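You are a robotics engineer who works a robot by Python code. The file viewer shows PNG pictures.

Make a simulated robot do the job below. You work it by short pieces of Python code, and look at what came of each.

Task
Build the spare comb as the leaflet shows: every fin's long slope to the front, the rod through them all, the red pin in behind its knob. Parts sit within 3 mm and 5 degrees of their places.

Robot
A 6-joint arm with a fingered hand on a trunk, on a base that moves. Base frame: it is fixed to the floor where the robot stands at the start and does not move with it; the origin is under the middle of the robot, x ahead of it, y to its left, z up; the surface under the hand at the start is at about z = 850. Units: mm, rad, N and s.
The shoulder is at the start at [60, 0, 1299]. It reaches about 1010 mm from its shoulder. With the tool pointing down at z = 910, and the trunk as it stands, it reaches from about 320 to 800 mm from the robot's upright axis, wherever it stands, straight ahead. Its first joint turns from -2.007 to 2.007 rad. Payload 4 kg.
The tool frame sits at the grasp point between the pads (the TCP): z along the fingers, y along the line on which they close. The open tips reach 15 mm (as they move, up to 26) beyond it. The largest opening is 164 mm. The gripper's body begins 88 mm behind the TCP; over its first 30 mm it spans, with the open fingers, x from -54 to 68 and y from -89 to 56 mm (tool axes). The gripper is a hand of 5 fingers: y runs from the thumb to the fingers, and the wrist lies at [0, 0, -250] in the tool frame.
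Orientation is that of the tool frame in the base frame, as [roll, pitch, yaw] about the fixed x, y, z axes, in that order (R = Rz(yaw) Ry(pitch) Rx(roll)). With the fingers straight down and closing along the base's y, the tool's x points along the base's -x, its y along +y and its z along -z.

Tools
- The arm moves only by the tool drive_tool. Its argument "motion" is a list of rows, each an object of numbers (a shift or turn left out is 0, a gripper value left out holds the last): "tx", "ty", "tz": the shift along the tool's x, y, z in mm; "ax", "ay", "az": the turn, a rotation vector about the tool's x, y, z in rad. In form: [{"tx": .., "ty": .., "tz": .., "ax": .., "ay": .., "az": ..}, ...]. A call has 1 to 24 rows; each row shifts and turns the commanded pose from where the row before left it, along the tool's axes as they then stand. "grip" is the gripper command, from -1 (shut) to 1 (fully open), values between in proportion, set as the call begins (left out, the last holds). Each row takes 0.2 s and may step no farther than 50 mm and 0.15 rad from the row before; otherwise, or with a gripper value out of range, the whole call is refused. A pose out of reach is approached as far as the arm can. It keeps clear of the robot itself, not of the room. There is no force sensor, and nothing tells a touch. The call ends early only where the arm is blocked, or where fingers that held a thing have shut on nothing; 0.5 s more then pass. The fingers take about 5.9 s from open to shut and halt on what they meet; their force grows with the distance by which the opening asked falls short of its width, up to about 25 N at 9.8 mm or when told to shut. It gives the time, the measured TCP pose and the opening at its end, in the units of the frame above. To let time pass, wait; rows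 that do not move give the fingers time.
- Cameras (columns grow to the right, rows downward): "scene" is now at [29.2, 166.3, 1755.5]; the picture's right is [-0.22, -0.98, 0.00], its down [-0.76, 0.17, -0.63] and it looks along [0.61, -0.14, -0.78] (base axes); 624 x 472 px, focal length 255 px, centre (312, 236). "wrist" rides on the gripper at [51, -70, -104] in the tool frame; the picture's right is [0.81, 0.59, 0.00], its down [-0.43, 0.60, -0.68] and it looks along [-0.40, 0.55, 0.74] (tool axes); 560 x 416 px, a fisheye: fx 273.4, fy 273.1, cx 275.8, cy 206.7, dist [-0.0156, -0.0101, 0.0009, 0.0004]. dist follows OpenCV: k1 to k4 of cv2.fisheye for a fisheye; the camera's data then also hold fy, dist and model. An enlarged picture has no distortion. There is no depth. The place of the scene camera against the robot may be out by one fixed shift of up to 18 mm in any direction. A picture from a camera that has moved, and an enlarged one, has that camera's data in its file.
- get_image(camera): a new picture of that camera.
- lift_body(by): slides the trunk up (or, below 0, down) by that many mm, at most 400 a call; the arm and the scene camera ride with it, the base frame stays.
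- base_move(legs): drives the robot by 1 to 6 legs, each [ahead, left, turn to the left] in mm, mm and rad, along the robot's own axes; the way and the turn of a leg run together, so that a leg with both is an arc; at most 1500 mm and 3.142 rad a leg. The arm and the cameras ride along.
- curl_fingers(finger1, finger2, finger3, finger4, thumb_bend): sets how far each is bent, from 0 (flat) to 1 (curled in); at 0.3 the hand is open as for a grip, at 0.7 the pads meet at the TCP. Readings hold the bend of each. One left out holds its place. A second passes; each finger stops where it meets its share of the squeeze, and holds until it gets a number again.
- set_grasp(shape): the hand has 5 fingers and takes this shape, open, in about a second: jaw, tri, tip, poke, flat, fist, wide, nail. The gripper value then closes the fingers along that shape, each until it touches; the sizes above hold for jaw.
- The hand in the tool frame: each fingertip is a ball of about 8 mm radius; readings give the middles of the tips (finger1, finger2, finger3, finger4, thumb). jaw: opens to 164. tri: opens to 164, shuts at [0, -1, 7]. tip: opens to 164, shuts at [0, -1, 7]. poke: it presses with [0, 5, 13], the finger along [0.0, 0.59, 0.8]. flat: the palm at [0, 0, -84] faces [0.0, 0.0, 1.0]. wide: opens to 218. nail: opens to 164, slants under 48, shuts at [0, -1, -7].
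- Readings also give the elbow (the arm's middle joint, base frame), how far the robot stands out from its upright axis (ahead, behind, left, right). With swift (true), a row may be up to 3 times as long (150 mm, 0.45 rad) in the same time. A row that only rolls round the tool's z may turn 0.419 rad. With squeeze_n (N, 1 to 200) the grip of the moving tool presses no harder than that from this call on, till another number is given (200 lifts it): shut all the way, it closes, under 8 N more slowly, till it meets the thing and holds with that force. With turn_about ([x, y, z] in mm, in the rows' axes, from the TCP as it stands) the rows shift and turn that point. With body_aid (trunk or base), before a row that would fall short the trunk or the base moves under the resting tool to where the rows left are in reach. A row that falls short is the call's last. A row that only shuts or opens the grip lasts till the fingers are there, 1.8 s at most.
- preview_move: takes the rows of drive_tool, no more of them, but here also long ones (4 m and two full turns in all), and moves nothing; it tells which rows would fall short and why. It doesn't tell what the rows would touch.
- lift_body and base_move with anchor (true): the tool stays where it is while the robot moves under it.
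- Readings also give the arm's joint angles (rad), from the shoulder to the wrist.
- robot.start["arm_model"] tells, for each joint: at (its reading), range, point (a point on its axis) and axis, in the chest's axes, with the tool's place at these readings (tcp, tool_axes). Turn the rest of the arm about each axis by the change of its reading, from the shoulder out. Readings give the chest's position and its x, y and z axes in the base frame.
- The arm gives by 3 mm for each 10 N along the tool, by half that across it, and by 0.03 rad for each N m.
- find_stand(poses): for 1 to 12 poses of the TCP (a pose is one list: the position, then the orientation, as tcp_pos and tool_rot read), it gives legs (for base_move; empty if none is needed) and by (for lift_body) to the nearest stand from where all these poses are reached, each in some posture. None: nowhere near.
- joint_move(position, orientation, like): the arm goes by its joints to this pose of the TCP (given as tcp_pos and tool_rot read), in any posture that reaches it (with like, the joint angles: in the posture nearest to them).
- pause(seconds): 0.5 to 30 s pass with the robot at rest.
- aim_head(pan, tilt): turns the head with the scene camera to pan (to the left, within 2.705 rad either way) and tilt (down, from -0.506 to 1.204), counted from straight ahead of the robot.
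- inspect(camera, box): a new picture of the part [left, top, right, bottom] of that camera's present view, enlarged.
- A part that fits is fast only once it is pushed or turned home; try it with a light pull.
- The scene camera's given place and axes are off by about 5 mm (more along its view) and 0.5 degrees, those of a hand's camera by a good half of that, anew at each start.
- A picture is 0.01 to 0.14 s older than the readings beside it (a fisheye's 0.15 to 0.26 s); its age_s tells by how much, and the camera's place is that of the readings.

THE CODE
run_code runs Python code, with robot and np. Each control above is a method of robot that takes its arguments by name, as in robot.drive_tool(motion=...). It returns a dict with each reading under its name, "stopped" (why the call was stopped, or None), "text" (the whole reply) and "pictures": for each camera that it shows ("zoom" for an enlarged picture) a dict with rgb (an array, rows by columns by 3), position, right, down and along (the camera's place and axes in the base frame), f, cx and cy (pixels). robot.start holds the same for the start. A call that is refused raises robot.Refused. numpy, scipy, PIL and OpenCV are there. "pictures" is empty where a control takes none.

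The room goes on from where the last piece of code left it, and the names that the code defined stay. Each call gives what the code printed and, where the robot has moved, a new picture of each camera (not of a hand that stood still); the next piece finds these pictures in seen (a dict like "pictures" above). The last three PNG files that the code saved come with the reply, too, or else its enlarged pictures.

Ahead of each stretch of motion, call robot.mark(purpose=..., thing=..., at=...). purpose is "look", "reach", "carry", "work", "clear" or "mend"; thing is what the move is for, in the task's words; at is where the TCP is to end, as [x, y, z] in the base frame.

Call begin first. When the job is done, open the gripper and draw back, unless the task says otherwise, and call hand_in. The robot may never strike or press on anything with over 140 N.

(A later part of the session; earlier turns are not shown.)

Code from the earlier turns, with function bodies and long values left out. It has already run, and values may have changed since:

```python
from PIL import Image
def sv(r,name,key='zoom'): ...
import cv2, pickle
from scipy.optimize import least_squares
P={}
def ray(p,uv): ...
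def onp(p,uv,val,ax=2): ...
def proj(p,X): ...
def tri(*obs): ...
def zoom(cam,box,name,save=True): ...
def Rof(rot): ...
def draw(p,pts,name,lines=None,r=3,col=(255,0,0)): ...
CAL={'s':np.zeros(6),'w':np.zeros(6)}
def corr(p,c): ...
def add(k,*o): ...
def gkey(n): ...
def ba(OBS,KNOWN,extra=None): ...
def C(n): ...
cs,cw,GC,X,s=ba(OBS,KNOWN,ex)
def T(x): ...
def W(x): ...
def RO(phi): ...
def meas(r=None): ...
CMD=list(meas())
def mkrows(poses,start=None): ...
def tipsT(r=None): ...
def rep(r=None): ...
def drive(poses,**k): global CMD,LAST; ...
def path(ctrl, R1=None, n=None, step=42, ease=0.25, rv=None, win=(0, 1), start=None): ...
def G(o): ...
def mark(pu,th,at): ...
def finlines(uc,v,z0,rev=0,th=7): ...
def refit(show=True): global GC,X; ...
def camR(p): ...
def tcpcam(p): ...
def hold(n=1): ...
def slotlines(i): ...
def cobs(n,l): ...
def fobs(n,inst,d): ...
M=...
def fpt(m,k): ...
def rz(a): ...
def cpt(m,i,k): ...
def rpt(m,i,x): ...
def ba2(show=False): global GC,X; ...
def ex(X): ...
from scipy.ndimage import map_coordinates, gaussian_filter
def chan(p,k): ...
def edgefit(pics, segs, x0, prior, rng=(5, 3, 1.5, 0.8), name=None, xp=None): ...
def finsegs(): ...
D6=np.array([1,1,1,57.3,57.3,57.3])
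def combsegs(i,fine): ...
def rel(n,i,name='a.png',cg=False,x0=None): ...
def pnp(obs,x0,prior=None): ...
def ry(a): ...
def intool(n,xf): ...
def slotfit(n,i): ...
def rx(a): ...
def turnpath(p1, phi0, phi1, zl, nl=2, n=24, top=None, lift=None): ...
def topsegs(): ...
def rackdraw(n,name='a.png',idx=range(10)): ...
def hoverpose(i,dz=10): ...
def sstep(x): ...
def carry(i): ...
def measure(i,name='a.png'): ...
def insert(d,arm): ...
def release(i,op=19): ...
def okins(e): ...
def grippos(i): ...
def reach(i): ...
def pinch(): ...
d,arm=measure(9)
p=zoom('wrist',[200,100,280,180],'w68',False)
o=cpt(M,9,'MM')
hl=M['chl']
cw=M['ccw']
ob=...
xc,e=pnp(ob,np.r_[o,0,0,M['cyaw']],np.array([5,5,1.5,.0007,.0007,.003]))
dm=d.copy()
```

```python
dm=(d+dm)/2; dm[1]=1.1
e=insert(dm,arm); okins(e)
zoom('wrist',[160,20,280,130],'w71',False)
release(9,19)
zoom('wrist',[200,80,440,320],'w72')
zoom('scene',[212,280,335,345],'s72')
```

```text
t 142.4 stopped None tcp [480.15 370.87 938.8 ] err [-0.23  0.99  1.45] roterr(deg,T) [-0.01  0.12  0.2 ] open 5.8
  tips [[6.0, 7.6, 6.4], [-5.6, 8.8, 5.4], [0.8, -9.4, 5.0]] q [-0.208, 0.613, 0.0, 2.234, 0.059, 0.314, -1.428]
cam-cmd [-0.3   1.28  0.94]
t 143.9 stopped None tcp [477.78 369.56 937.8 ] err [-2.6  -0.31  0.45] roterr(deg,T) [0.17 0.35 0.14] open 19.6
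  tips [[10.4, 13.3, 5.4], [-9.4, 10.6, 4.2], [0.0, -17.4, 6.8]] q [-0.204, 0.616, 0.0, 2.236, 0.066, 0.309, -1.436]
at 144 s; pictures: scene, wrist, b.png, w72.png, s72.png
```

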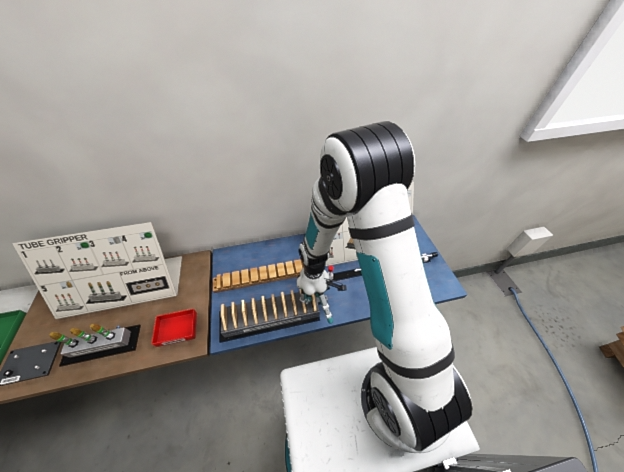

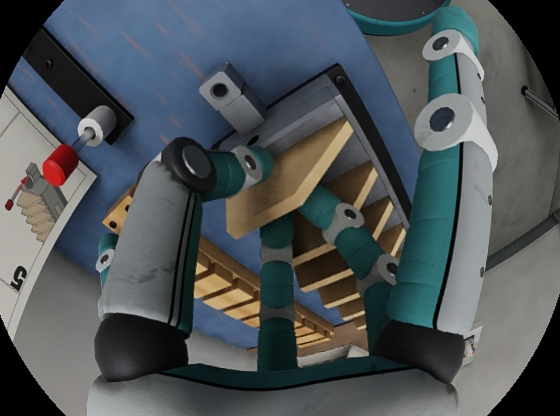

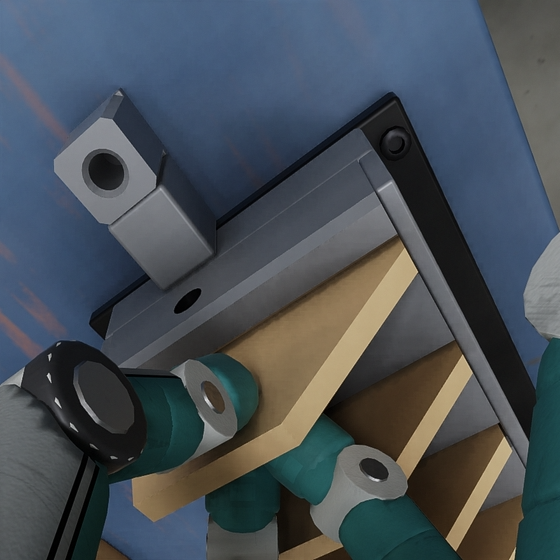

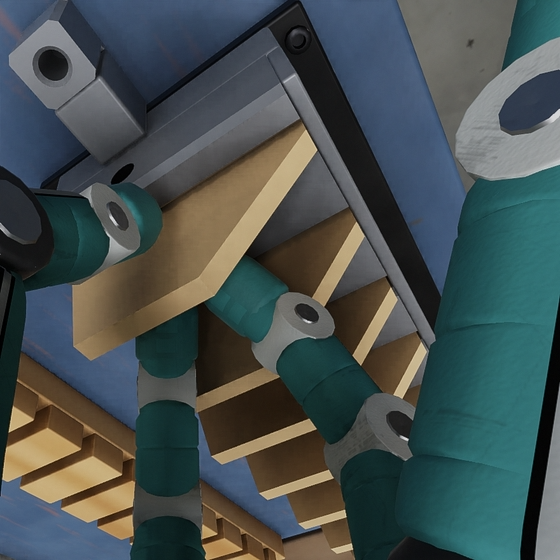

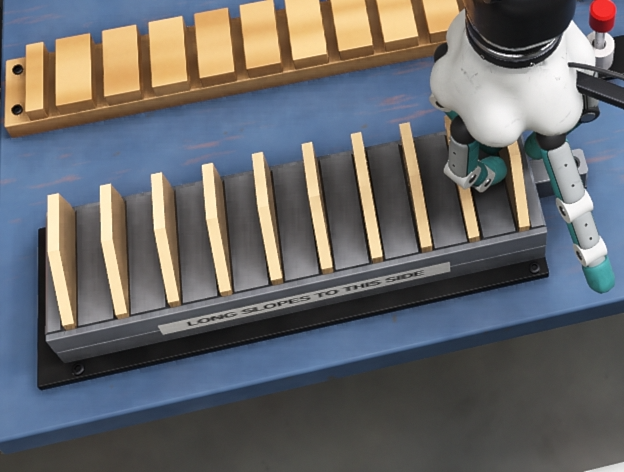

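```python
zoom('wrist',[35,95,135,190],'w73')
Image.fromarray(P['w70']['rgb']).save('a.png')
Image.fromarray(P['w66']['rgb']).save('b.png')
```

```text
at 144 s; pictures: w73.png, a.png, b.png
```

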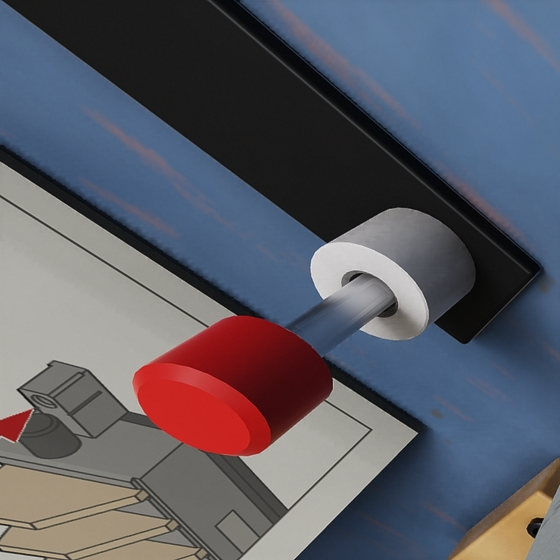

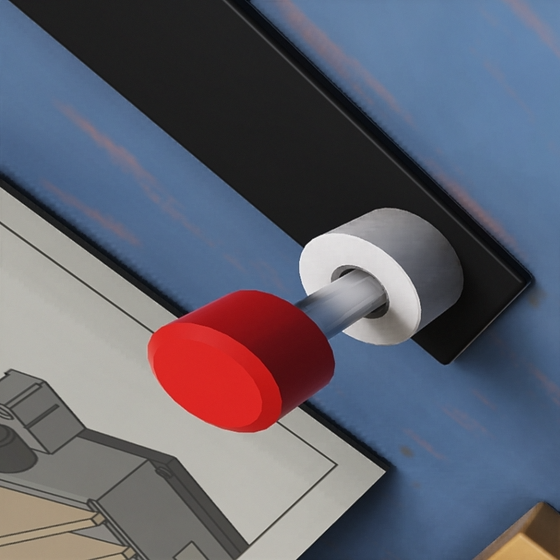

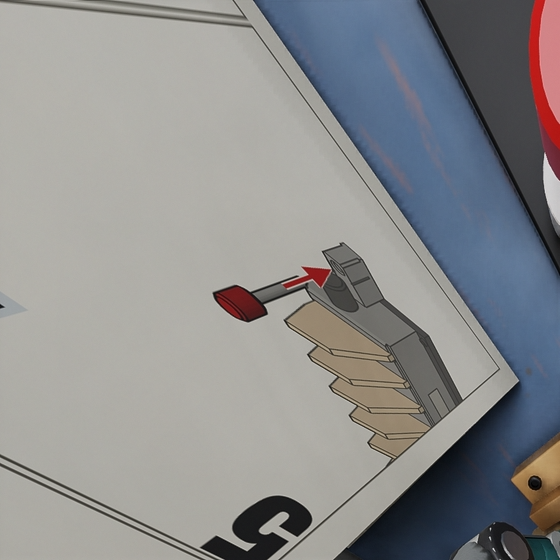

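```python
Image.fromarray(P['w63']['rgb']).save('a.png')
Image.fromarray(P['w62']['rgb']).save('b.png')
a=cv2.resize(P['w13']['rgb'][90:270,250:410],None,fx=3,fy=3,interpolation=cv2.INTER_CUBIC);b=cv2.resize(P['w6']['rgb'][50:230,270:430],None,fx=3,fy=3,interpolation=cv2.INTER_CUBIC)
Image.fromarray(np.hstack([a,b])).save('c.png')
```

```text
at 144 s; pictures: a.png, b.png, c.png
```

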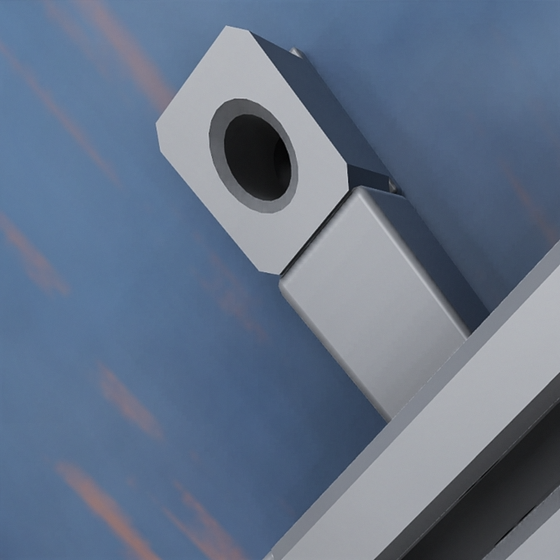

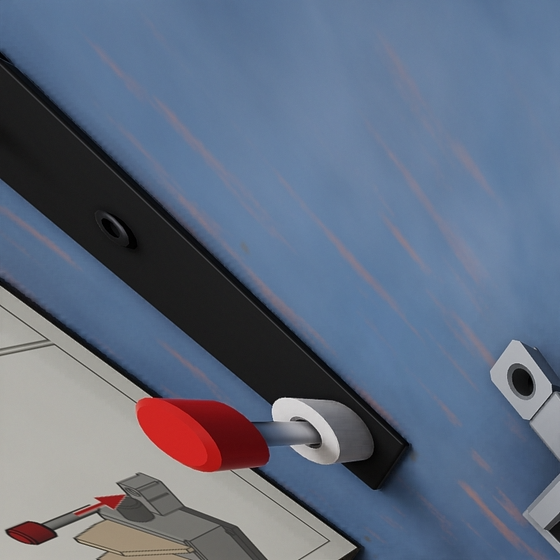

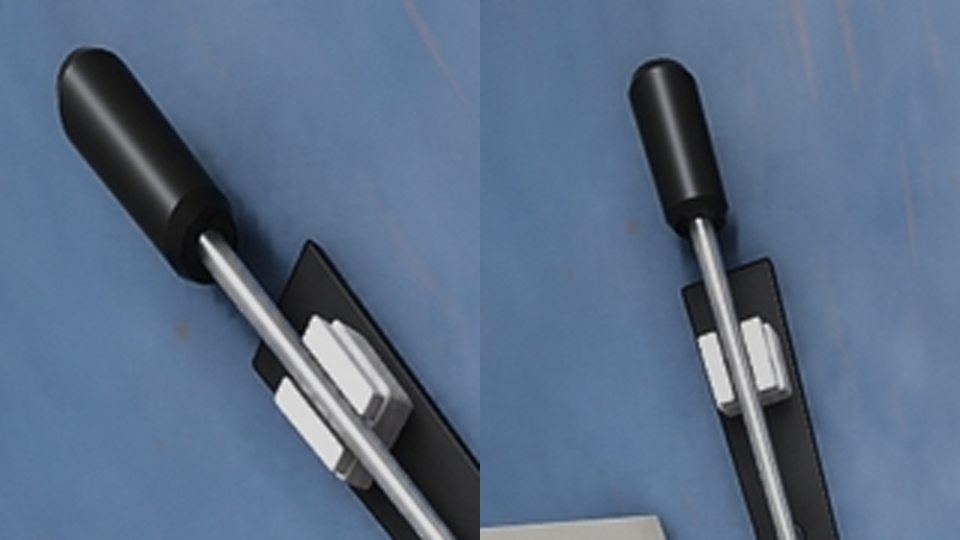

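```python
add('pinhole',('w69',(217,212)),('w63',(254,157)),('w62',(521,382)),('w72',(52,65)))
add('rodhole',('w68',(386,93)),('w69',(386,471)))
add('screwFR',('w67',(229,170)),('w72',(298,42)))
add('pintop',('w73',(194,415)),('w70',(208,381)),('w62',(173,435)))
add('leafBL',('w73',(418,433)),('w70',(386,471)),('w66',(518,383)),('w61',(328,166)))
add('rscrewF',('w61',(406,246)));add('rscrewB',('w61',(362,301)))
add('rodscrewL',('w62',(112,227)))
add('holder',('w73',(369,292)),('w70',(360,290)),('w3',(268,234)),('w10',(252,97)))
cobs('w67',[(9,'FR',(235,301))]);cobs('w68',[(9,'BR',(241,365))])
M0=dict(M);CAL0={k:v.copy() for k,v in CAL.items()}
ba2(True)
```

```text
big w20 [411. 221.] [-0.41  3.38]
  big w20 [195. 263.] [-0.03  3.75]
  big w23 [ 98. 187.] [-3.81 -0.78]
[-9.49 -8.82 -6.72  0.78  0.08 -0.02] [-1.63 -1.45  1.44  0.02 -0.18 -0.09] 95.18929807220422 305
{'cu': 473.17, 'cv': 678.48, 'cz': 907.46, 'cyaw': -0.0028, 'cp': 34.19, 'chl': 41.26, 'ccw': 5.75, 'ru': 644.24, 'rv': 696.05, 'rz': 870.48, 'ryaw': -0.0058, 'rp': 36.0, 'w': 40.98, 'c': 1.63, 'c2': 2.2, 'hn': 30.76, 'H': 66.56, 'tf': -4.88, 'tb': 35.19, 'hx': 12.06, 'hz': 13.46, 't': 3.49}
h1 [477.38 677.26 920.13  -0.45  -0.75  -0.13]
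[  29.2  166.3 1755.5] [ 0.15 -0.24  0.37  0.1   0.05  0.  ]
[ 255.7  384.5 1755.5] [-0.17  0.14 -0.28 -0.04 -0.05 -0.  ]
[ 258.2  387.2 1755.1] [ 0.    0.08 -0.09 -0.03  0.01  0.  ]
[ 428.2 -270.4 1243. ] [ 0.13 -0.22  0.36  0.04 -0.02  0.1 ]
[ 431.9 -181.1 1242.4] [-0.05  0.08 -0.53  0.01 -0.02  0.02]
[ 513.6   92.6 1042.1] [-0.59 -0.45  0.54  0.01 -0.02 -0.03]
[ 525.5   94.1 1084. ] [-1.47 -0.06 -0.45  0.   -0.07 -0.07]
[ 553.1  153.9 1084.3] [ 0.06  0.2   0.33 -0.03  0.04 -0.02]
[ 646.8  371.5 1082.8] [-0.16  2.22 -0.14 -0.08 -0.01 -0.05]
[ 670.8   25.2 1034.1] [ 0.44 -0.24 -0.08  0.02  0.02  0.02]
[ 702.6   91.  1037.8] [ 1.6  -0.33  0.14  0.01  0.04  0.05]
[ 802.7  314.  1081.4] [-0.34 -0.59  0.92  0.02 -0.03 -0.03]
[ 808.5  318.7 1037. ] [ 0.37  0.39 -1.11  0.    0.05  0.  ]
pinhole [484.58 320.71 878.12]
rodhole [484.57 354.66 894.36]
screwFR [420.46 364.98 861.47]
plateFR [414.9  355.14 858.76]
rscrewF [624.85 343.91 873.23]
rscrewB [660.88 343.84 873.23]
pintop [577.27 273.98 932.59]
rackFR [613.23 333.94 870.52]
rackBR [671.88 333.96 870.49]
plateRodFL [560.1  293.56 856.24]
screwBR [525.15 364.17 861.48]
screwFL [421.05 684.61 861.52]
leafBL [636.58 301.52 855.98]
rodtip [577.22 170.07 875.41]
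rodscrewL [577.17 198.86 858.55]
rodscrewR [ 576.49 -101.19  858.53]
knobin [ 575.46 -176.99  876.13]
leafBR [ 634.43 -119.35  855.93]
holder [577.49 274.02 880.3 ]
at 144 s; pictures: none, as the robot has not moved
```

```python
def onT(n,uv,val,ax):
    o,d=ray(C(n),uv);o=T(o);d=T(d);return o+d*(val-o[ax])/d[ax]
print('pin hole outer',[onT('w69',uv,878.1,2)-T(X['pinhole']) for uv in [(169,205),(266,218),(215,159),(220,265)]])
print('pin hole inner',[onT('w69',uv,876.3,2)-T(X['pinhole']) for uv in [(183,205),(255,214),(217,170),(221,249)]])
print('rod hole',[onT('w1',uv,354.66,1)-T(X['rodhole']) for uv in [(230,303),(267,301),(248,288),(249,316)]])
print('rod hole',[onT('w68',uv,354.66,1)-T(X['rodhole']) for uv in [(355,122),(418,65)]])
print('fin hole',np.linalg.norm(onT('w27',(365,303),673.8,1)-onT('w27',(432,247),673.8,1)))
print('rod dia',onT('w8',(264,330),875.5,2),onT('w8',(309,318),875.5,2))
print('supports',[onT('w8',uv,879,2) for uv in [(204,228),(238,223),(222,301),(256,295),(289,212),(320,208),(305,286),(338,281)]],[onT('w7',uv,879,2) for uv in [(344,42),(364,108),(400,25),(417,88)]])
def cyl(p,a,b,r,caps=True):
    a=np.array(a,float);b=np.array(b,float);ax=(b-a)/np.linalg.norm(b-a); o=T(p['position'])-a; o-=ax*(o@ax); dd=np.linalg.norm(o); e1=o/dd; e2=np.cross(ax,e1); c=r/dd; s=np.sqrt(1-c*c); L=[]
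    for sg in(1,-1): L.append((W(a+r*(c*e1+sg*s*e2)),W(b+r*(c*e1+sg*s*e2))))
    if caps:
        th=np.linspace(0,2*np.pi,25)
        for q in(a,b):
            pts=[W(q+r*(np.cos(t)*e1+np.sin(t)*e2)) for t in th]; L+=list(zip(pts[:-1],pts[1:]))
    return L
ki=T(X['knobin']);tp=T(X['rodtip'])
p=C('s14');draw(p,None,'a.png',cyl(p,ki,ki-[0,29,0],10)+cyl(p,ki,tp,3.3))
p=C('w13');draw(p,None,'b.png',cyl(p,ki,ki-[0,29,0],10)+cyl(p,ki,tp,3.3))
pt=T(X['pintop']);p=C('w73');draw(p,None,'c.png',cyl(p,pt-[0,0,1.5],pt-[0,0,22],9)+cyl(p,pt-[0,0,22],pt-[0,0,70],3.5))
```

```text
pin hole outer [array([ 4.3 , -4.13, -0.02]), array([-4.46,  4.24, -0.02]), array([-3.84, -4.4 , -0.02]), array([ 3.96,  4.76, -0.02])]
pin hole inner [array([ 3.31, -2.95, -1.82]), array([-3.3 ,  3.26, -1.82]), array([-2.84, -3.25, -1.82]), array([ 2.97,  3.65, -1.82])]
rod hole [array([ 4.86,  0.  , -0.55]), array([-4.67,  0.  ,  0.32]), array([-0.44,  0.  , -4.83]), array([0.6 , 0.  , 4.54])]
rod hole [array([4.19, 0.  , 1.63]), array([-4.6,  0. , -0.8])]
fin hole 9.299130533111997
rod dia [583.2 136.2 875.5] [573.43 135.29 875.5 ]
supports [array([588.18, 109.9 , 879.  ]), array([581.34, 110.17, 879.  ]), array([589.05, 126.16, 879.  ]), array([581.97, 126.18, 879.  ]), array([570.95, 109.85, 879.  ]), array([564.81, 110.21, 879.  ]), array([571.8 , 126.14, 879.  ]), array([565.04, 126.34, 879.  ])] [array([ 587.36, -154.3 ,  879.  ]), array([ 587.43, -137.57,  879.  ]), array([ 564.31, -153.71,  879.  ]), array([ 564.1 , -138.12,  879.  ])]
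at 144 s; pictures: a.png, b.png, c.png
```

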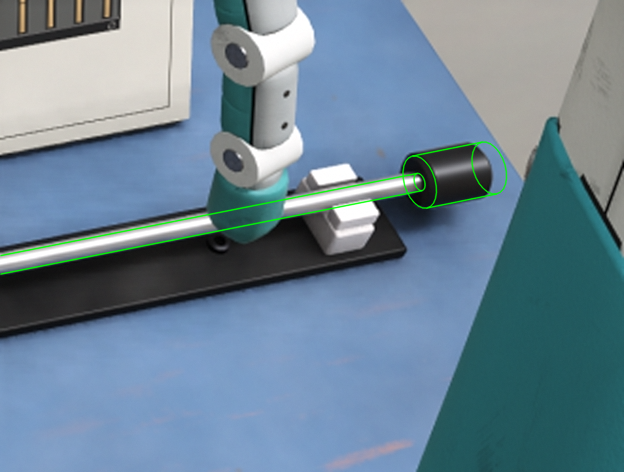

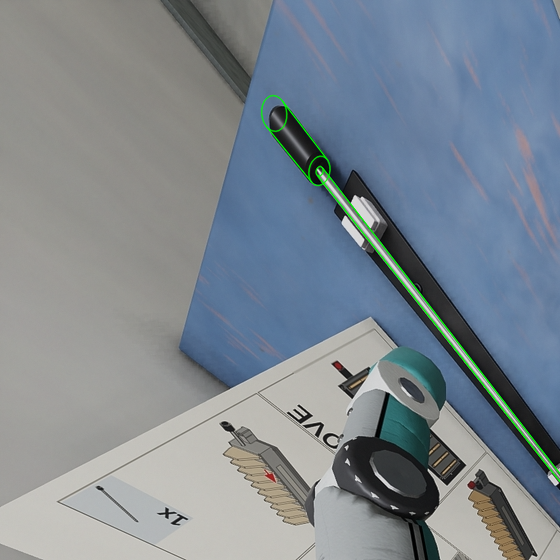

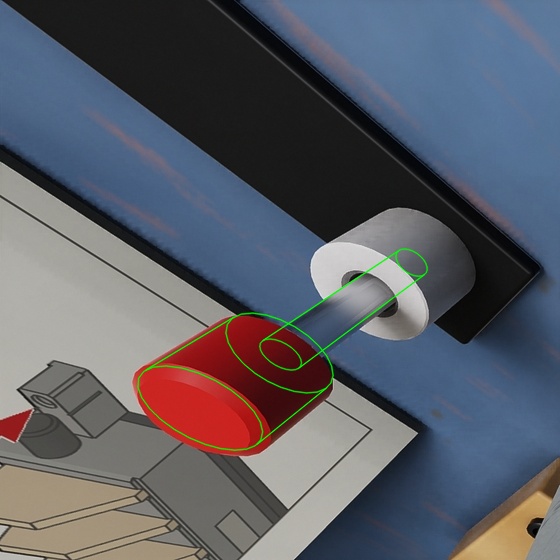

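```python
GV=-38.0
rodg=ki+(tp-ki)*(GV-ki[1])/(tp[1]-ki[1]); print(rodg)
ryaw=np.arctan2(tp[0]-ki[0],tp[1]-ki[1]); print(ryaw)
BR_=np.array([-1.0,1.5,0.8])
tg=rodg+[1.5,0,6.2]-BR_
mark('reach','rod',tg)
g=CMD[0].copy()
ps=[(g+[0,0,z],CMD[1]) for z in (6,20,36)]
ps+=path([g+[0,-10,85],tg+[-40,120,125],tg+[0,0,90],tg+[0,0,32]],RO(np.pi/2+ryaw),n=17,ease=0.1,start=ps[-1],win=(0.0,0.85))
pv=robot.preview_move(motion=mkrows(ps))['text'];print(pv)
assert 'every row' in pv
r=drive(ps)
p=zoom('wrist',[190,40,390,250],'w80',False);print(tcpcam(p)[0]-CMD[0])
p=C('w80');draw(p,W(tipsT()),'a.png',cyl(p,rodg-[0,100,0],rodg+[0,100,0],4,False))
```

```text
[576.16 -38.   875.84]
0.005063796867810942
every row is in reach
fingertips at the last pose, as now bent (base frame): [[522.0, -163.0, 919.0], [526.0, -272.0, 908.0], [515.0, -288.0, 910.0], [430.0, -360.0, 923.0], [493.0, -268.0, 907.0]]
t 149.2 stopped None tcp [578.42 -36.81 913.4 ] err [-0.25  2.69  0.16] roterr(deg,T) [-0.06  0.26  0.15] open 18.4
  tips [[10.4, 13.3, 5.4], [-10.6, 13.7, 7.6], [0.0, -17.4, 6.8]] q [0.593, 0.949, 0.0, 1.573, -0.003, 0.621, -0.595]
[-0.5   1.93  0.35]
at 149 s; pictures: scene, wrist, a.png
```

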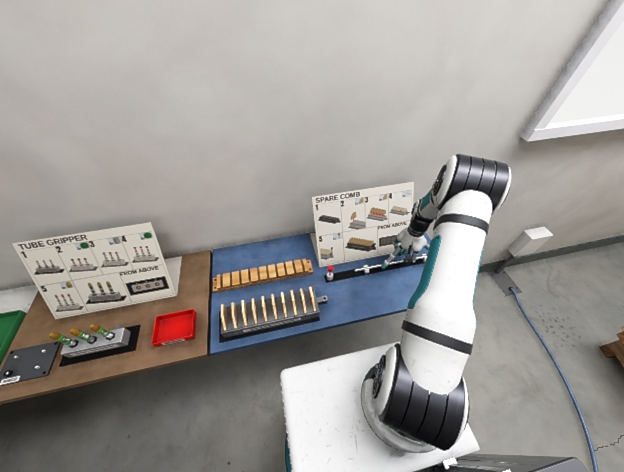

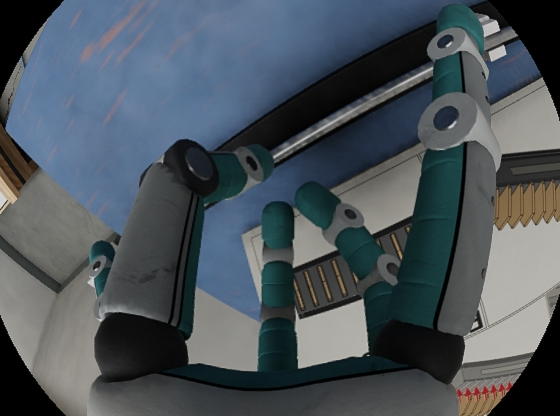

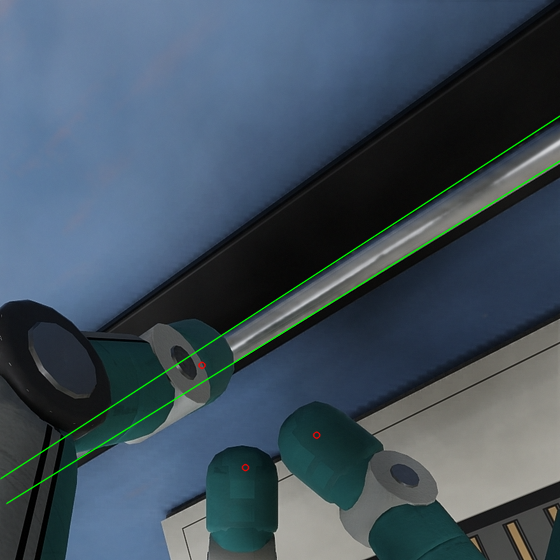

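```python
zoom('scene',[212,280,335,345],'s80')
tg=tg+[-0.4,0,0.3]
r=drive(path([tg],n=3))
p=zoom('wrist',[230,130,350,240],'w81',False);print(tcpcam(p)[0]-CMD[0])
p=C('w81');draw(p,W(tipsT()),'a.png',cyl(p,rodg-[0,100,0],rodg+[0,100,0],4,False))
zoom('wrist',[345,65,445,150],'w82',False)
zoom('wrist',[470,10,560,90],'w83')
zoom('scene',[340,245,392,285],'s81',False)
```

```text
t 150.2 stopped None tcp [577.72 -37.46 881.2 ] err [-0.54  2.04 -0.34] roterr(deg,T) [-0.06  0.32  0.15] open 18.4
  tips [[10.4, 13.3, 5.4], [-10.6, 13.7, 7.6], [0.0, -17.4, 6.8]] q [0.595, 1.021, 0.0, 1.539, -0.003, 0.583, -0.597]
[-1.21  1.48  0.04]
at 150 s; pictures: scene, wrist, s80.png, a.png, w83.png
```

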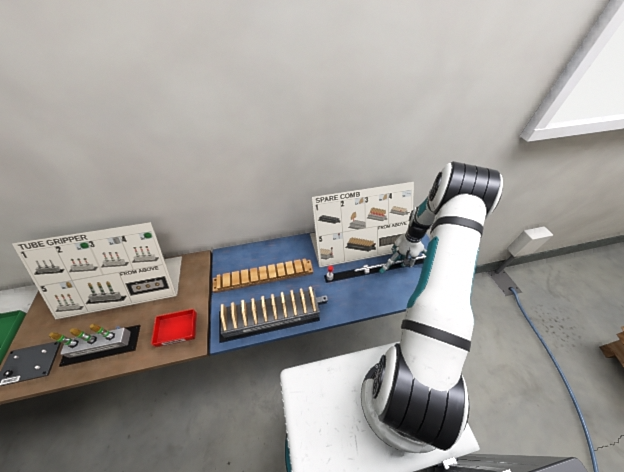

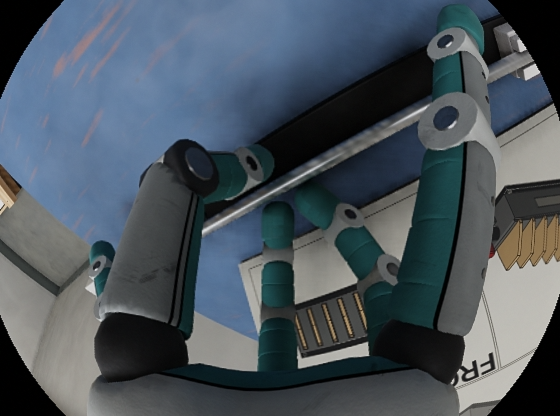

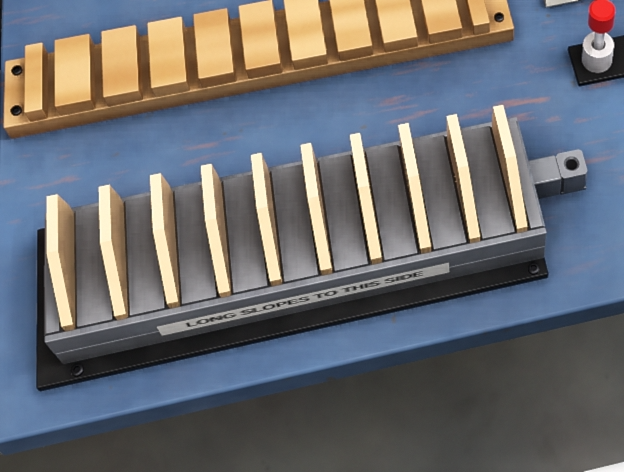

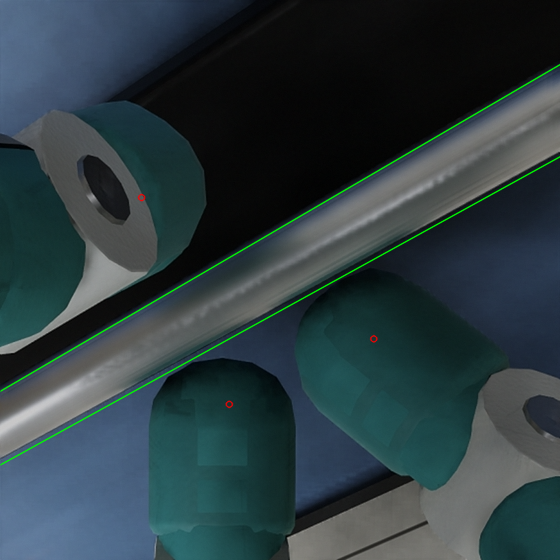

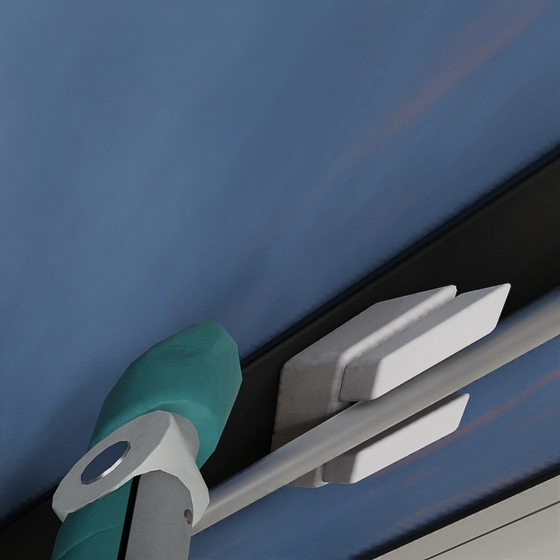

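```python
def rodpics(k):
    zoom('wrist',[230,130,350,240],'wa%d'%k,False);zoom('wrist',[345,65,445,150],'wb%d'%k,False);zoom('wrist',[470,10,560,90],'wc%d'%k,False);zoom('wrist',[190,185,260,255],'wd%d'%k,False)
    Image.fromarray(np.vstack([np.hstack([P['wd%d'%k]['rgb'],P['wa%d'%k]['rgb']]),np.hstack([P['wb%d'%k]['rgb'],P['wc%d'%k]['rgb']])])).resize((840,840)).save('rod%d.png'%k)
    print('cam-cmd',tcpcam(P['wa%d'%k])[0]-CMD[0])
r=drive(hold(1),grip=-1)
rodpics(1)
f=np.array(r['fingertips']); gap=(f[1,1]+f[2,1])/2-f[4,1]; print(gap); assert gap>15
HOLE=T(X['rodhole'])
mark('carry','rod',HOLE+[1,-125,6])
r=drive(path([CMD[0]+[0,0,26]],n=4))
rodpics(2)
zoom('scene',[340,225,450,290],'s82')
```

```text
t 151.5 stopped None tcp [578.   -37.11 881.2 ] err [-0.26  2.39 -0.34] roterr(deg,T) [-0.06  0.32  0.15] open 5.9
  tips [[5.6, 8.2, 5.9], [-6.2, 7.3, 5.5], [-0.4, -9.0, 5.8]] q [0.595, 1.021, 0.0, 1.539, -0.003, 0.581, -0.595]
cam-cmd [-0.95  1.9  -0.05]
16.75
t 152.8 stopped None tcp [576.26 -38.35 908.2 ] err [-2.    1.15  0.66] roterr(deg,T) [0.   0.26 0.15] open 5.9
  tips [[5.6, 8.2, 5.9], [-6.2, 7.3, 5.5], [-0.4, -9.0, 5.8]] q [0.597, 0.962, 0.0, 1.567, -0.002, 0.614, -0.6]
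cam-cmd [-3.38  0.46  0.6 ]
at 153 s; pictures: scene, wrist, rod1.png, rod2.png, s82.png
```

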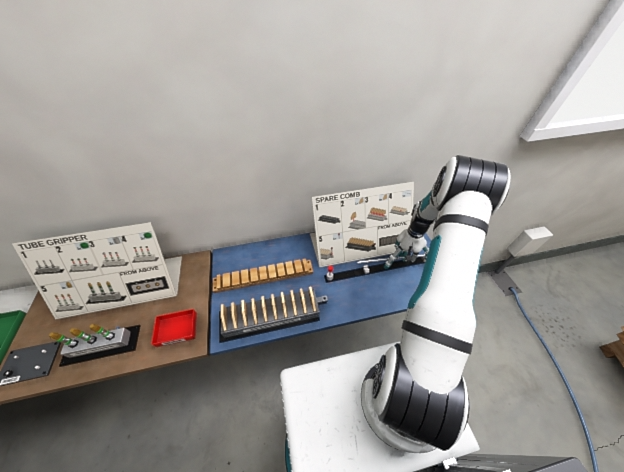

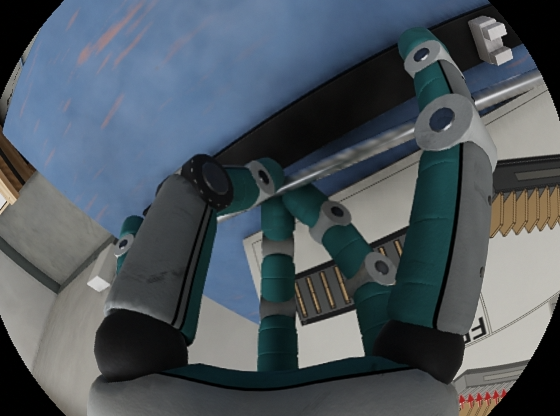

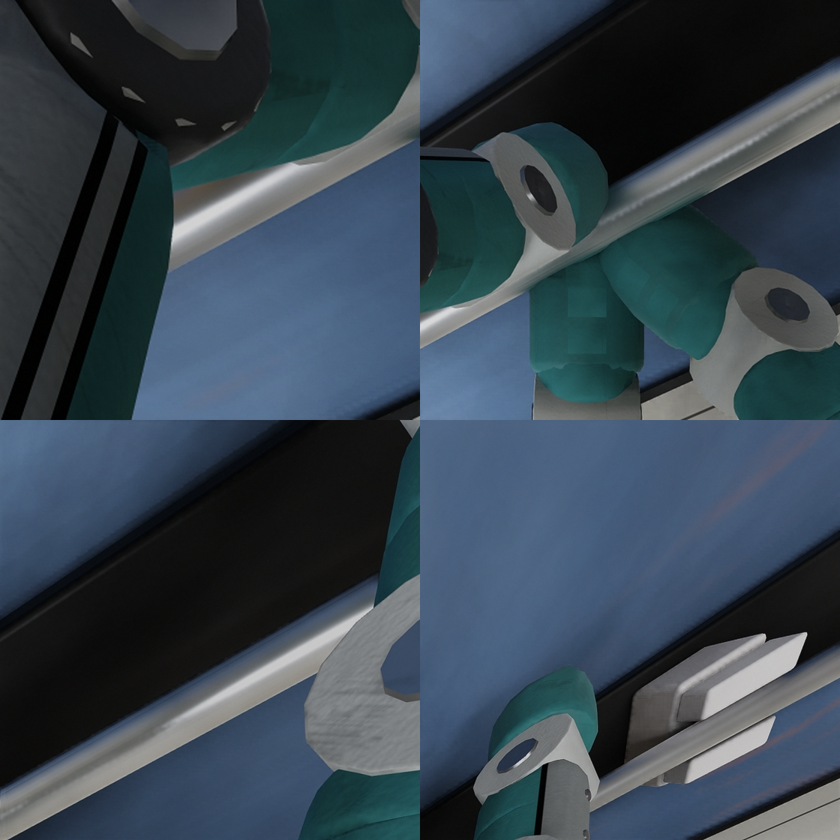

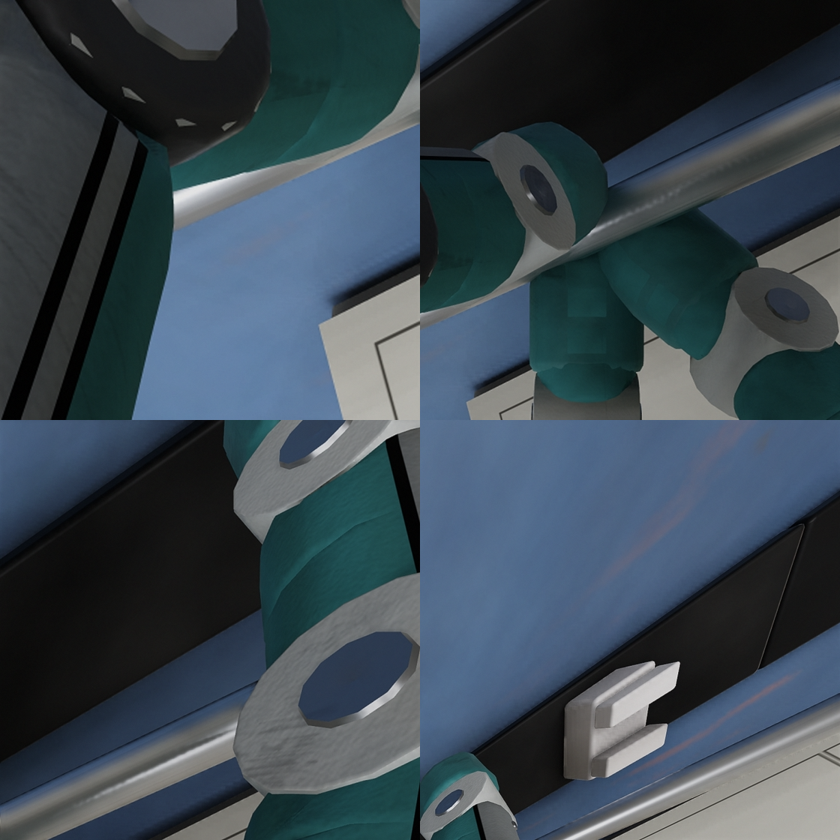

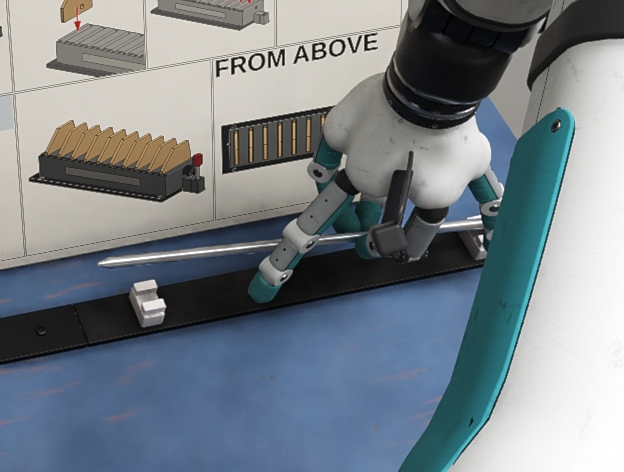

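```python
rodpics(3)
zoom('scene',[340,225,450,290],'s83')
print(np.abs(P['wc3']['rgb'].astype(float)-P['wc2']['rgb']).mean())
pc,Rc=tcpcam(P['wa2']);print(pc)
for u in (572,575,578): print(onT('s82',(98,264),u,0),onT('wc2',(560,389),u,0),onT('wc2',(200,539),u,0),onT('wb2',(200,447),u,0),onT('wa2',(400,222),u,0))
zoom('wrist',[60,220,150,310],'w84')
```

```text
cam-cmd [-3.38  0.46  0.6 ]
2.044282525510204
[574.88 -39.04 908.14]
[572.   168.69 943.7 ] [572.   114.35 926.5 ] [572.    75.89 915.12] [572.    21.37 912.2 ] [572.   -15.54 908.92]
[575.   166.9  938.71] [575.   118.9  922.77] [575.    78.74 910.89] [575.    21.82 907.85] [575.   -16.73 904.42]
[578.   165.11 933.71] [578.   123.45 919.05] [578.    81.59 906.66] [578.    22.26 903.49] [578.   -17.91 899.92]
at 153 s; pictures: rod3.png, s83.png, w84.png
```

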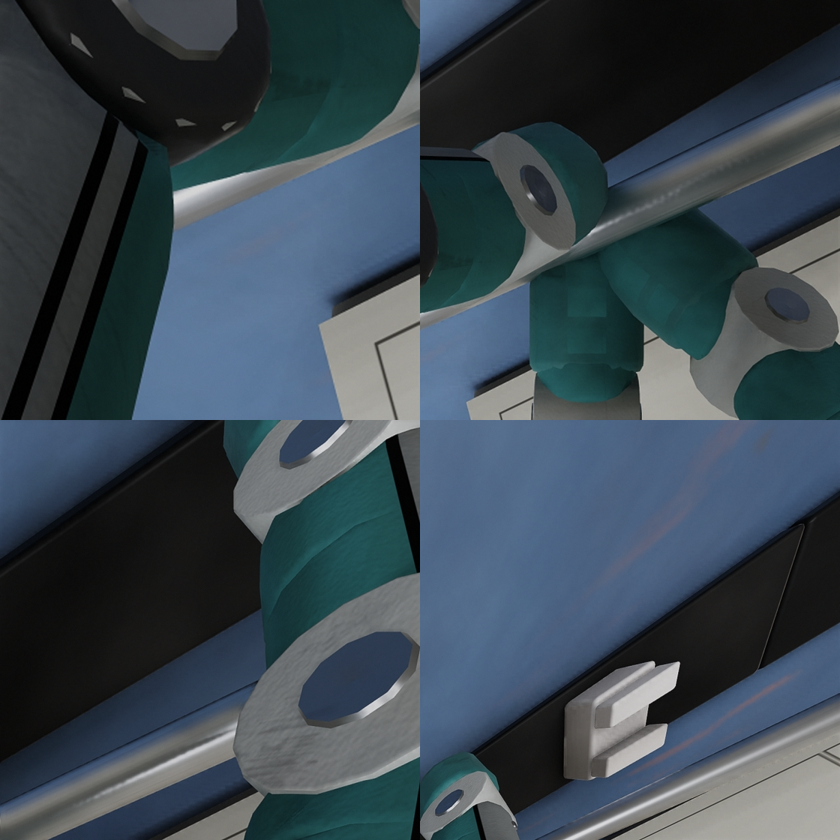

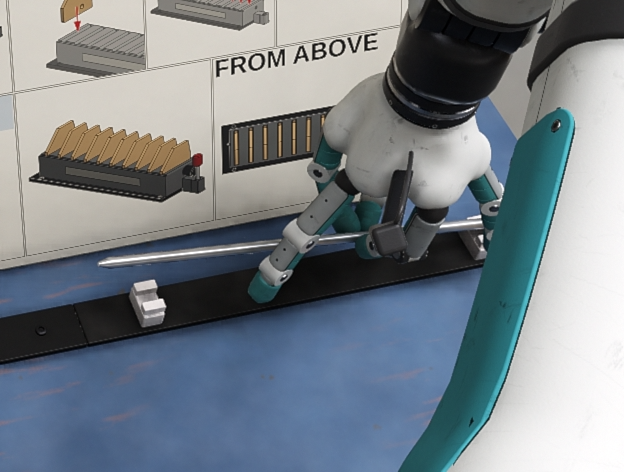

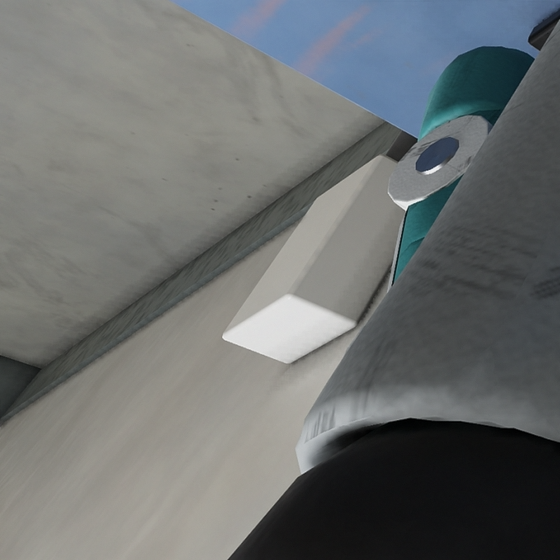

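```python
def rodfit(names,x0,vr,rad=3.85,fixr=True,rng=(3,1.5,0.7,0.4),show=None,prior=(3,3,.05,.1)):
    # x: u,z at v=vr, du/dv, dz/dv ; silhouettes by colour gradient
    x=np.r_[x0,rad].astype(float); xp=x.copy(); pics=[corr(P[n],CAL[n[0]]) for n in names]
    def sil(p,x,vs,sg):
        ax=np.array([x[2],1,x[3]]);ax/=np.linalg.norm(ax);a=np.array([x[0],vr,x[1]]);o=T(p['position'])-a;o-=ax*(o@ax);dd=np.linalg.norm(o);e1=o/dd;e2=np.cross(ax,e1);c=x[4]/dd
        return proj(p,W(a+vs[:,None]*ax+x[4]*(c*e1+sg*np.sqrt(1-c*c)*e2)))
    for rg in rng:
        ob=[]
        for p in pics:
            im=[gaussian_filter(p['rgb'][...,c].astype(float),0.8) for c in range(3)];H,Wd=im[0].shape
            for sg in(1,-1):
                vs=np.arange(-130,195,1.0);uv=sil(p,x,vs,sg);t=sil(p,x,vs+.01,sg)-uv;t/=np.linalg.norm(t,axis=1)[:,None];nn=np.stack([-t[:,1],t[:,0]],1);V=[];U=[];N=[]
                wd=((uv-sil(p,x,vs,-sg))*nn).sum(1);nn*=np.sign(wd)[:,None];wd=np.abs(wd)
                for v,u,m,w_ in zip(vs,uv,nn,wd):
                    if not(6<u[0]<Wd-7 and 6<u[1]<H-7): continue
                    px=max(2.5,rg*w_/7.7);s=np.arange(-px-3,px+3.01,.25);pts=u+s[:,None]*m
                    col=np.stack([map_coordinates(c,[pts[:,1],pts[:,0]],order=1,mode='nearest') for c in im],1)
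                    ci=[map_coordinates(c,[[u[1]-m[1]*w_/2],[u[0]-m[0]*w_/2]],order=1,mode='nearest')[0] for c in im]
                    if ci[1]-ci[0]>22 or col[-1,1]-col[-1,0]>22 and col[-1,2]-col[-1,1]<8: continue
                    gr=gaussian_filter(np.linalg.norm(np.gradient(col,s,axis=0),axis=1),2)[12:-12];j=np.argmax(gr)
                    if gr[j]>5 and 0<j<len(gr)-1: V.append(v);U.append(pts[j+12]);N.append(m)
                if V: ob.append((p,sg,np.array(V),np.array(U),np.array(N)))
        def res(x): return np.concatenate([((sil(p,x,V,sg)-U)*N).sum(1) for p,sg,V,U,N in ob]+[(x-xp)/[*prior,1e-4 if fixr else 1]])
        s=least_squares(res,x,loss='cauchy',f_scale=max(0.7,2*rg),x_scale=[1,1,.01,.01,.1]);x=s.x
    e=s.fun[:-5];print('fit',x[:2],np.degrees(np.arctan(x[2:4])),round(x[4],3),len(e),np.median(np.abs(e)).round(2),(np.abs(e)<1).mean().round(2))
    if show:
        ims=[]
        for p in pics:
            a=np.array([x[0],vr,x[1]]);ax=np.array([x[2],1,x[3]]);draw(p,None,'tmp.jpg',sum([cyl(p,a+ax*v,a+ax*(v+30),x[4],False) for v in range(-130,200,30)],[]));ims.append(cv2.resize(np.array(Image.open('tmp.jpg')),(420,420)))
        while len(ims)<4: ims.append(ims[0]*0)
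        Image.fromarray(np.vstack([np.hstack(ims[:2]),np.hstack(ims[2:4])])).save(show)
    return x
x1=rodfit(['wd1','wa1','wb1','wc1'],[576.2,875.8,0.005,0],-38)
x2=rodfit(['wd3','wa3','wb3','wc3'],[574,901.5,0.005,0.14],-38,rng=(4,4,3,1.5,.7,.4),show='a.png')
p=zoom('scene',[395,235,440,270],'s84',False);p=corr(p,CAL['s'])
a=np.array([x2[0],-38,x2[1]]);ax=np.array([x2[2],1,x2[3]]);draw(p,None,'b.png',cyl(p,a-140*ax,a+200*ax,4,False)+cyl(p,ki,tp,4,False))
p=C('s81');draw(p,None,'c.png',cyl(p,ki,tp,4,False))
```

```text
fit [577.29 875.34] [-0.28  1.09] 3.85 290 0.34 0.78
fit [574.93 901.62] [-3.1  12.29] 3.85 195 0.63 0.68
at 153 s; pictures: a.png, b.png, c.png
```

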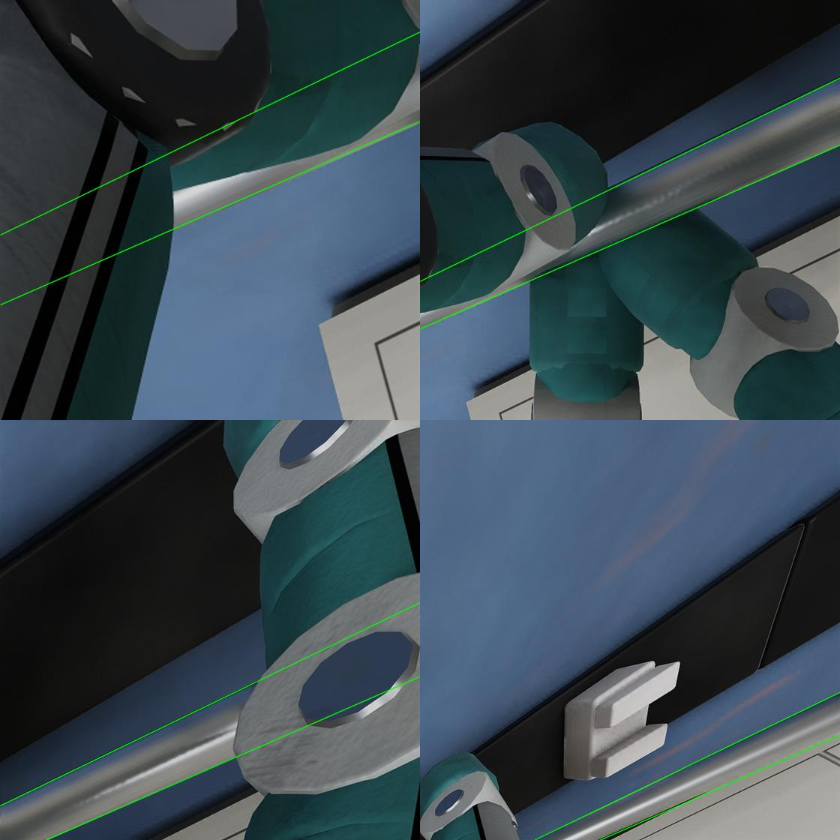

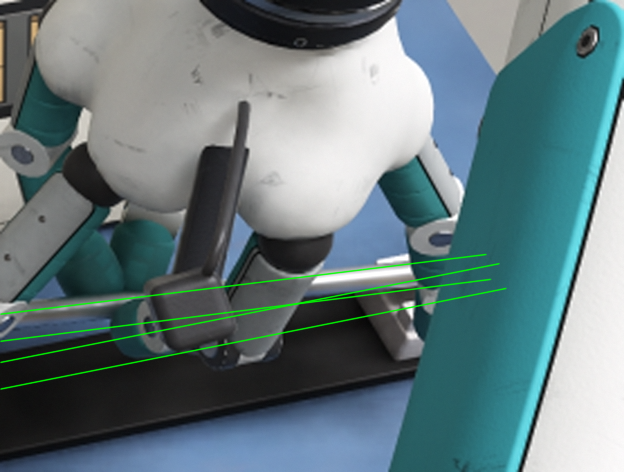

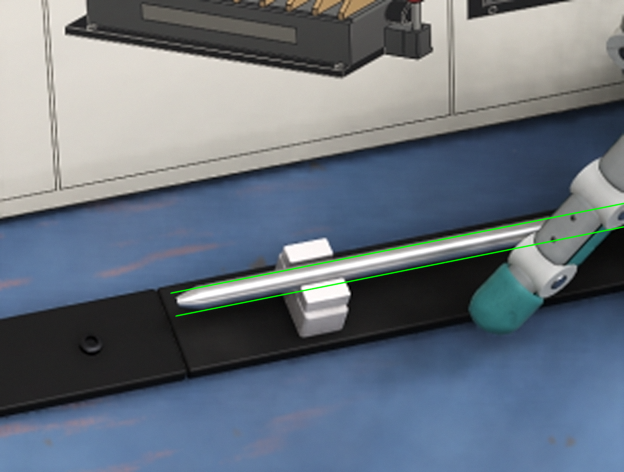

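```python
p=zoom('scene',[340,245,392,285],'s85')
def relock(n,refs):
    base=corr(P[n],CAL[n[0]])
    s=least_squares(lambda c:np.r_[np.concatenate([proj(corr(base,np.r_[0,0,0,c]),W(x))[0]-uv for uv,x in refs]),c/0.003],np.zeros(3))
    return corr(base,np.r_[0,0,0,s.x]),s
def onq(p,uv,val,ax):
    o,d=ray(p,uv);o=T(o);d=T(d);return o+d*(val-o[ax])/d[ax]
q,s=relock('s81',[((90,344),T(X['rodscrewL']))]);print(onq(q,(176,302),875.5,2))
```

```text
[577.23 169.54 875.5 ]
at 153 s; pictures: s85.png
```

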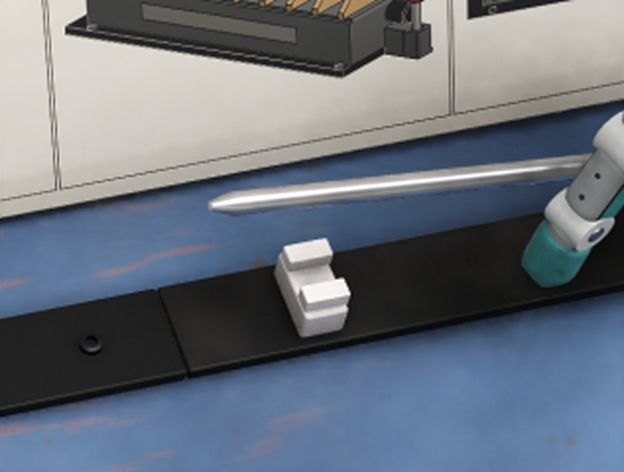

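```python
q,s=relock('s85',[((90,344),T(X['rodscrewL']))])
for z in (920,925,930,935,940,945):
    t_=onq(q,(208,206),z,2);d_=t_-[575.3,-38.7,902.2];print(t_,np.linalg.norm(d_).round(1),np.degrees([d_[0]/d_[1],np.arctan(d_[2]/d_[1])]))
```

```text
[585.58 161.48 920.  ] 201.2 [2.94 5.08]
[582.58 163.26 925.  ] 203.4 [2.07 6.44]
[579.58 165.04 930.  ] 205.7 [1.2  7.77]
[576.58 166.82 935.  ] 208.1 [0.36 9.07]
[573.58 168.6  940.  ] 210.7 [-0.47 10.33]
[570.58 170.38 945.  ] 213.5 [-1.29 11.57]
at 153 s; pictures: none, as the robot has not moved
```

```python
r=drive(path([CMD[0]+[0,0,18]],n=3))
rodpics(4)
x4=rodfit(['wd4','wa4','wb4','wc4'],[575,919.6,0.005,0.16],-38,rng=(4,4,3,1.5,.7,.4),prior=(3,3,.0003,.1))
x3=rodfit(['wd3','wa3','wb3','wc3'],[575,901.6,0.005,0.16],-38,rng=(4,4,3,1.5,.7,.4),prior=(3,3,.0003,.1))
zoom('scene',[340,225,450,290],'s86')
```

```text
t 153.6 stopped None tcp [576.46 -37.82 925.9 ] err [-1.8   1.68  0.36] roterr(deg,T) [0.   0.26 0.15] open 5.9
  tips [[5.6, 8.2, 5.9], [-6.2, 7.3, 5.5], [-0.4, -9.0, 5.8]] q [0.597, 0.925, 0.0, 1.585, -0.002, 0.634, -0.599]
cam-cmd [-3.05  0.44  0.08]
fit [571.   925.01] [0.29 8.56] 3.85 212 0.45 0.71
fit [572.56 904.93] [0.29 7.69] 3.85 179 0.28 0.72
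at 154 s; pictures: scene, wrist, rod4.png, s86.png
```

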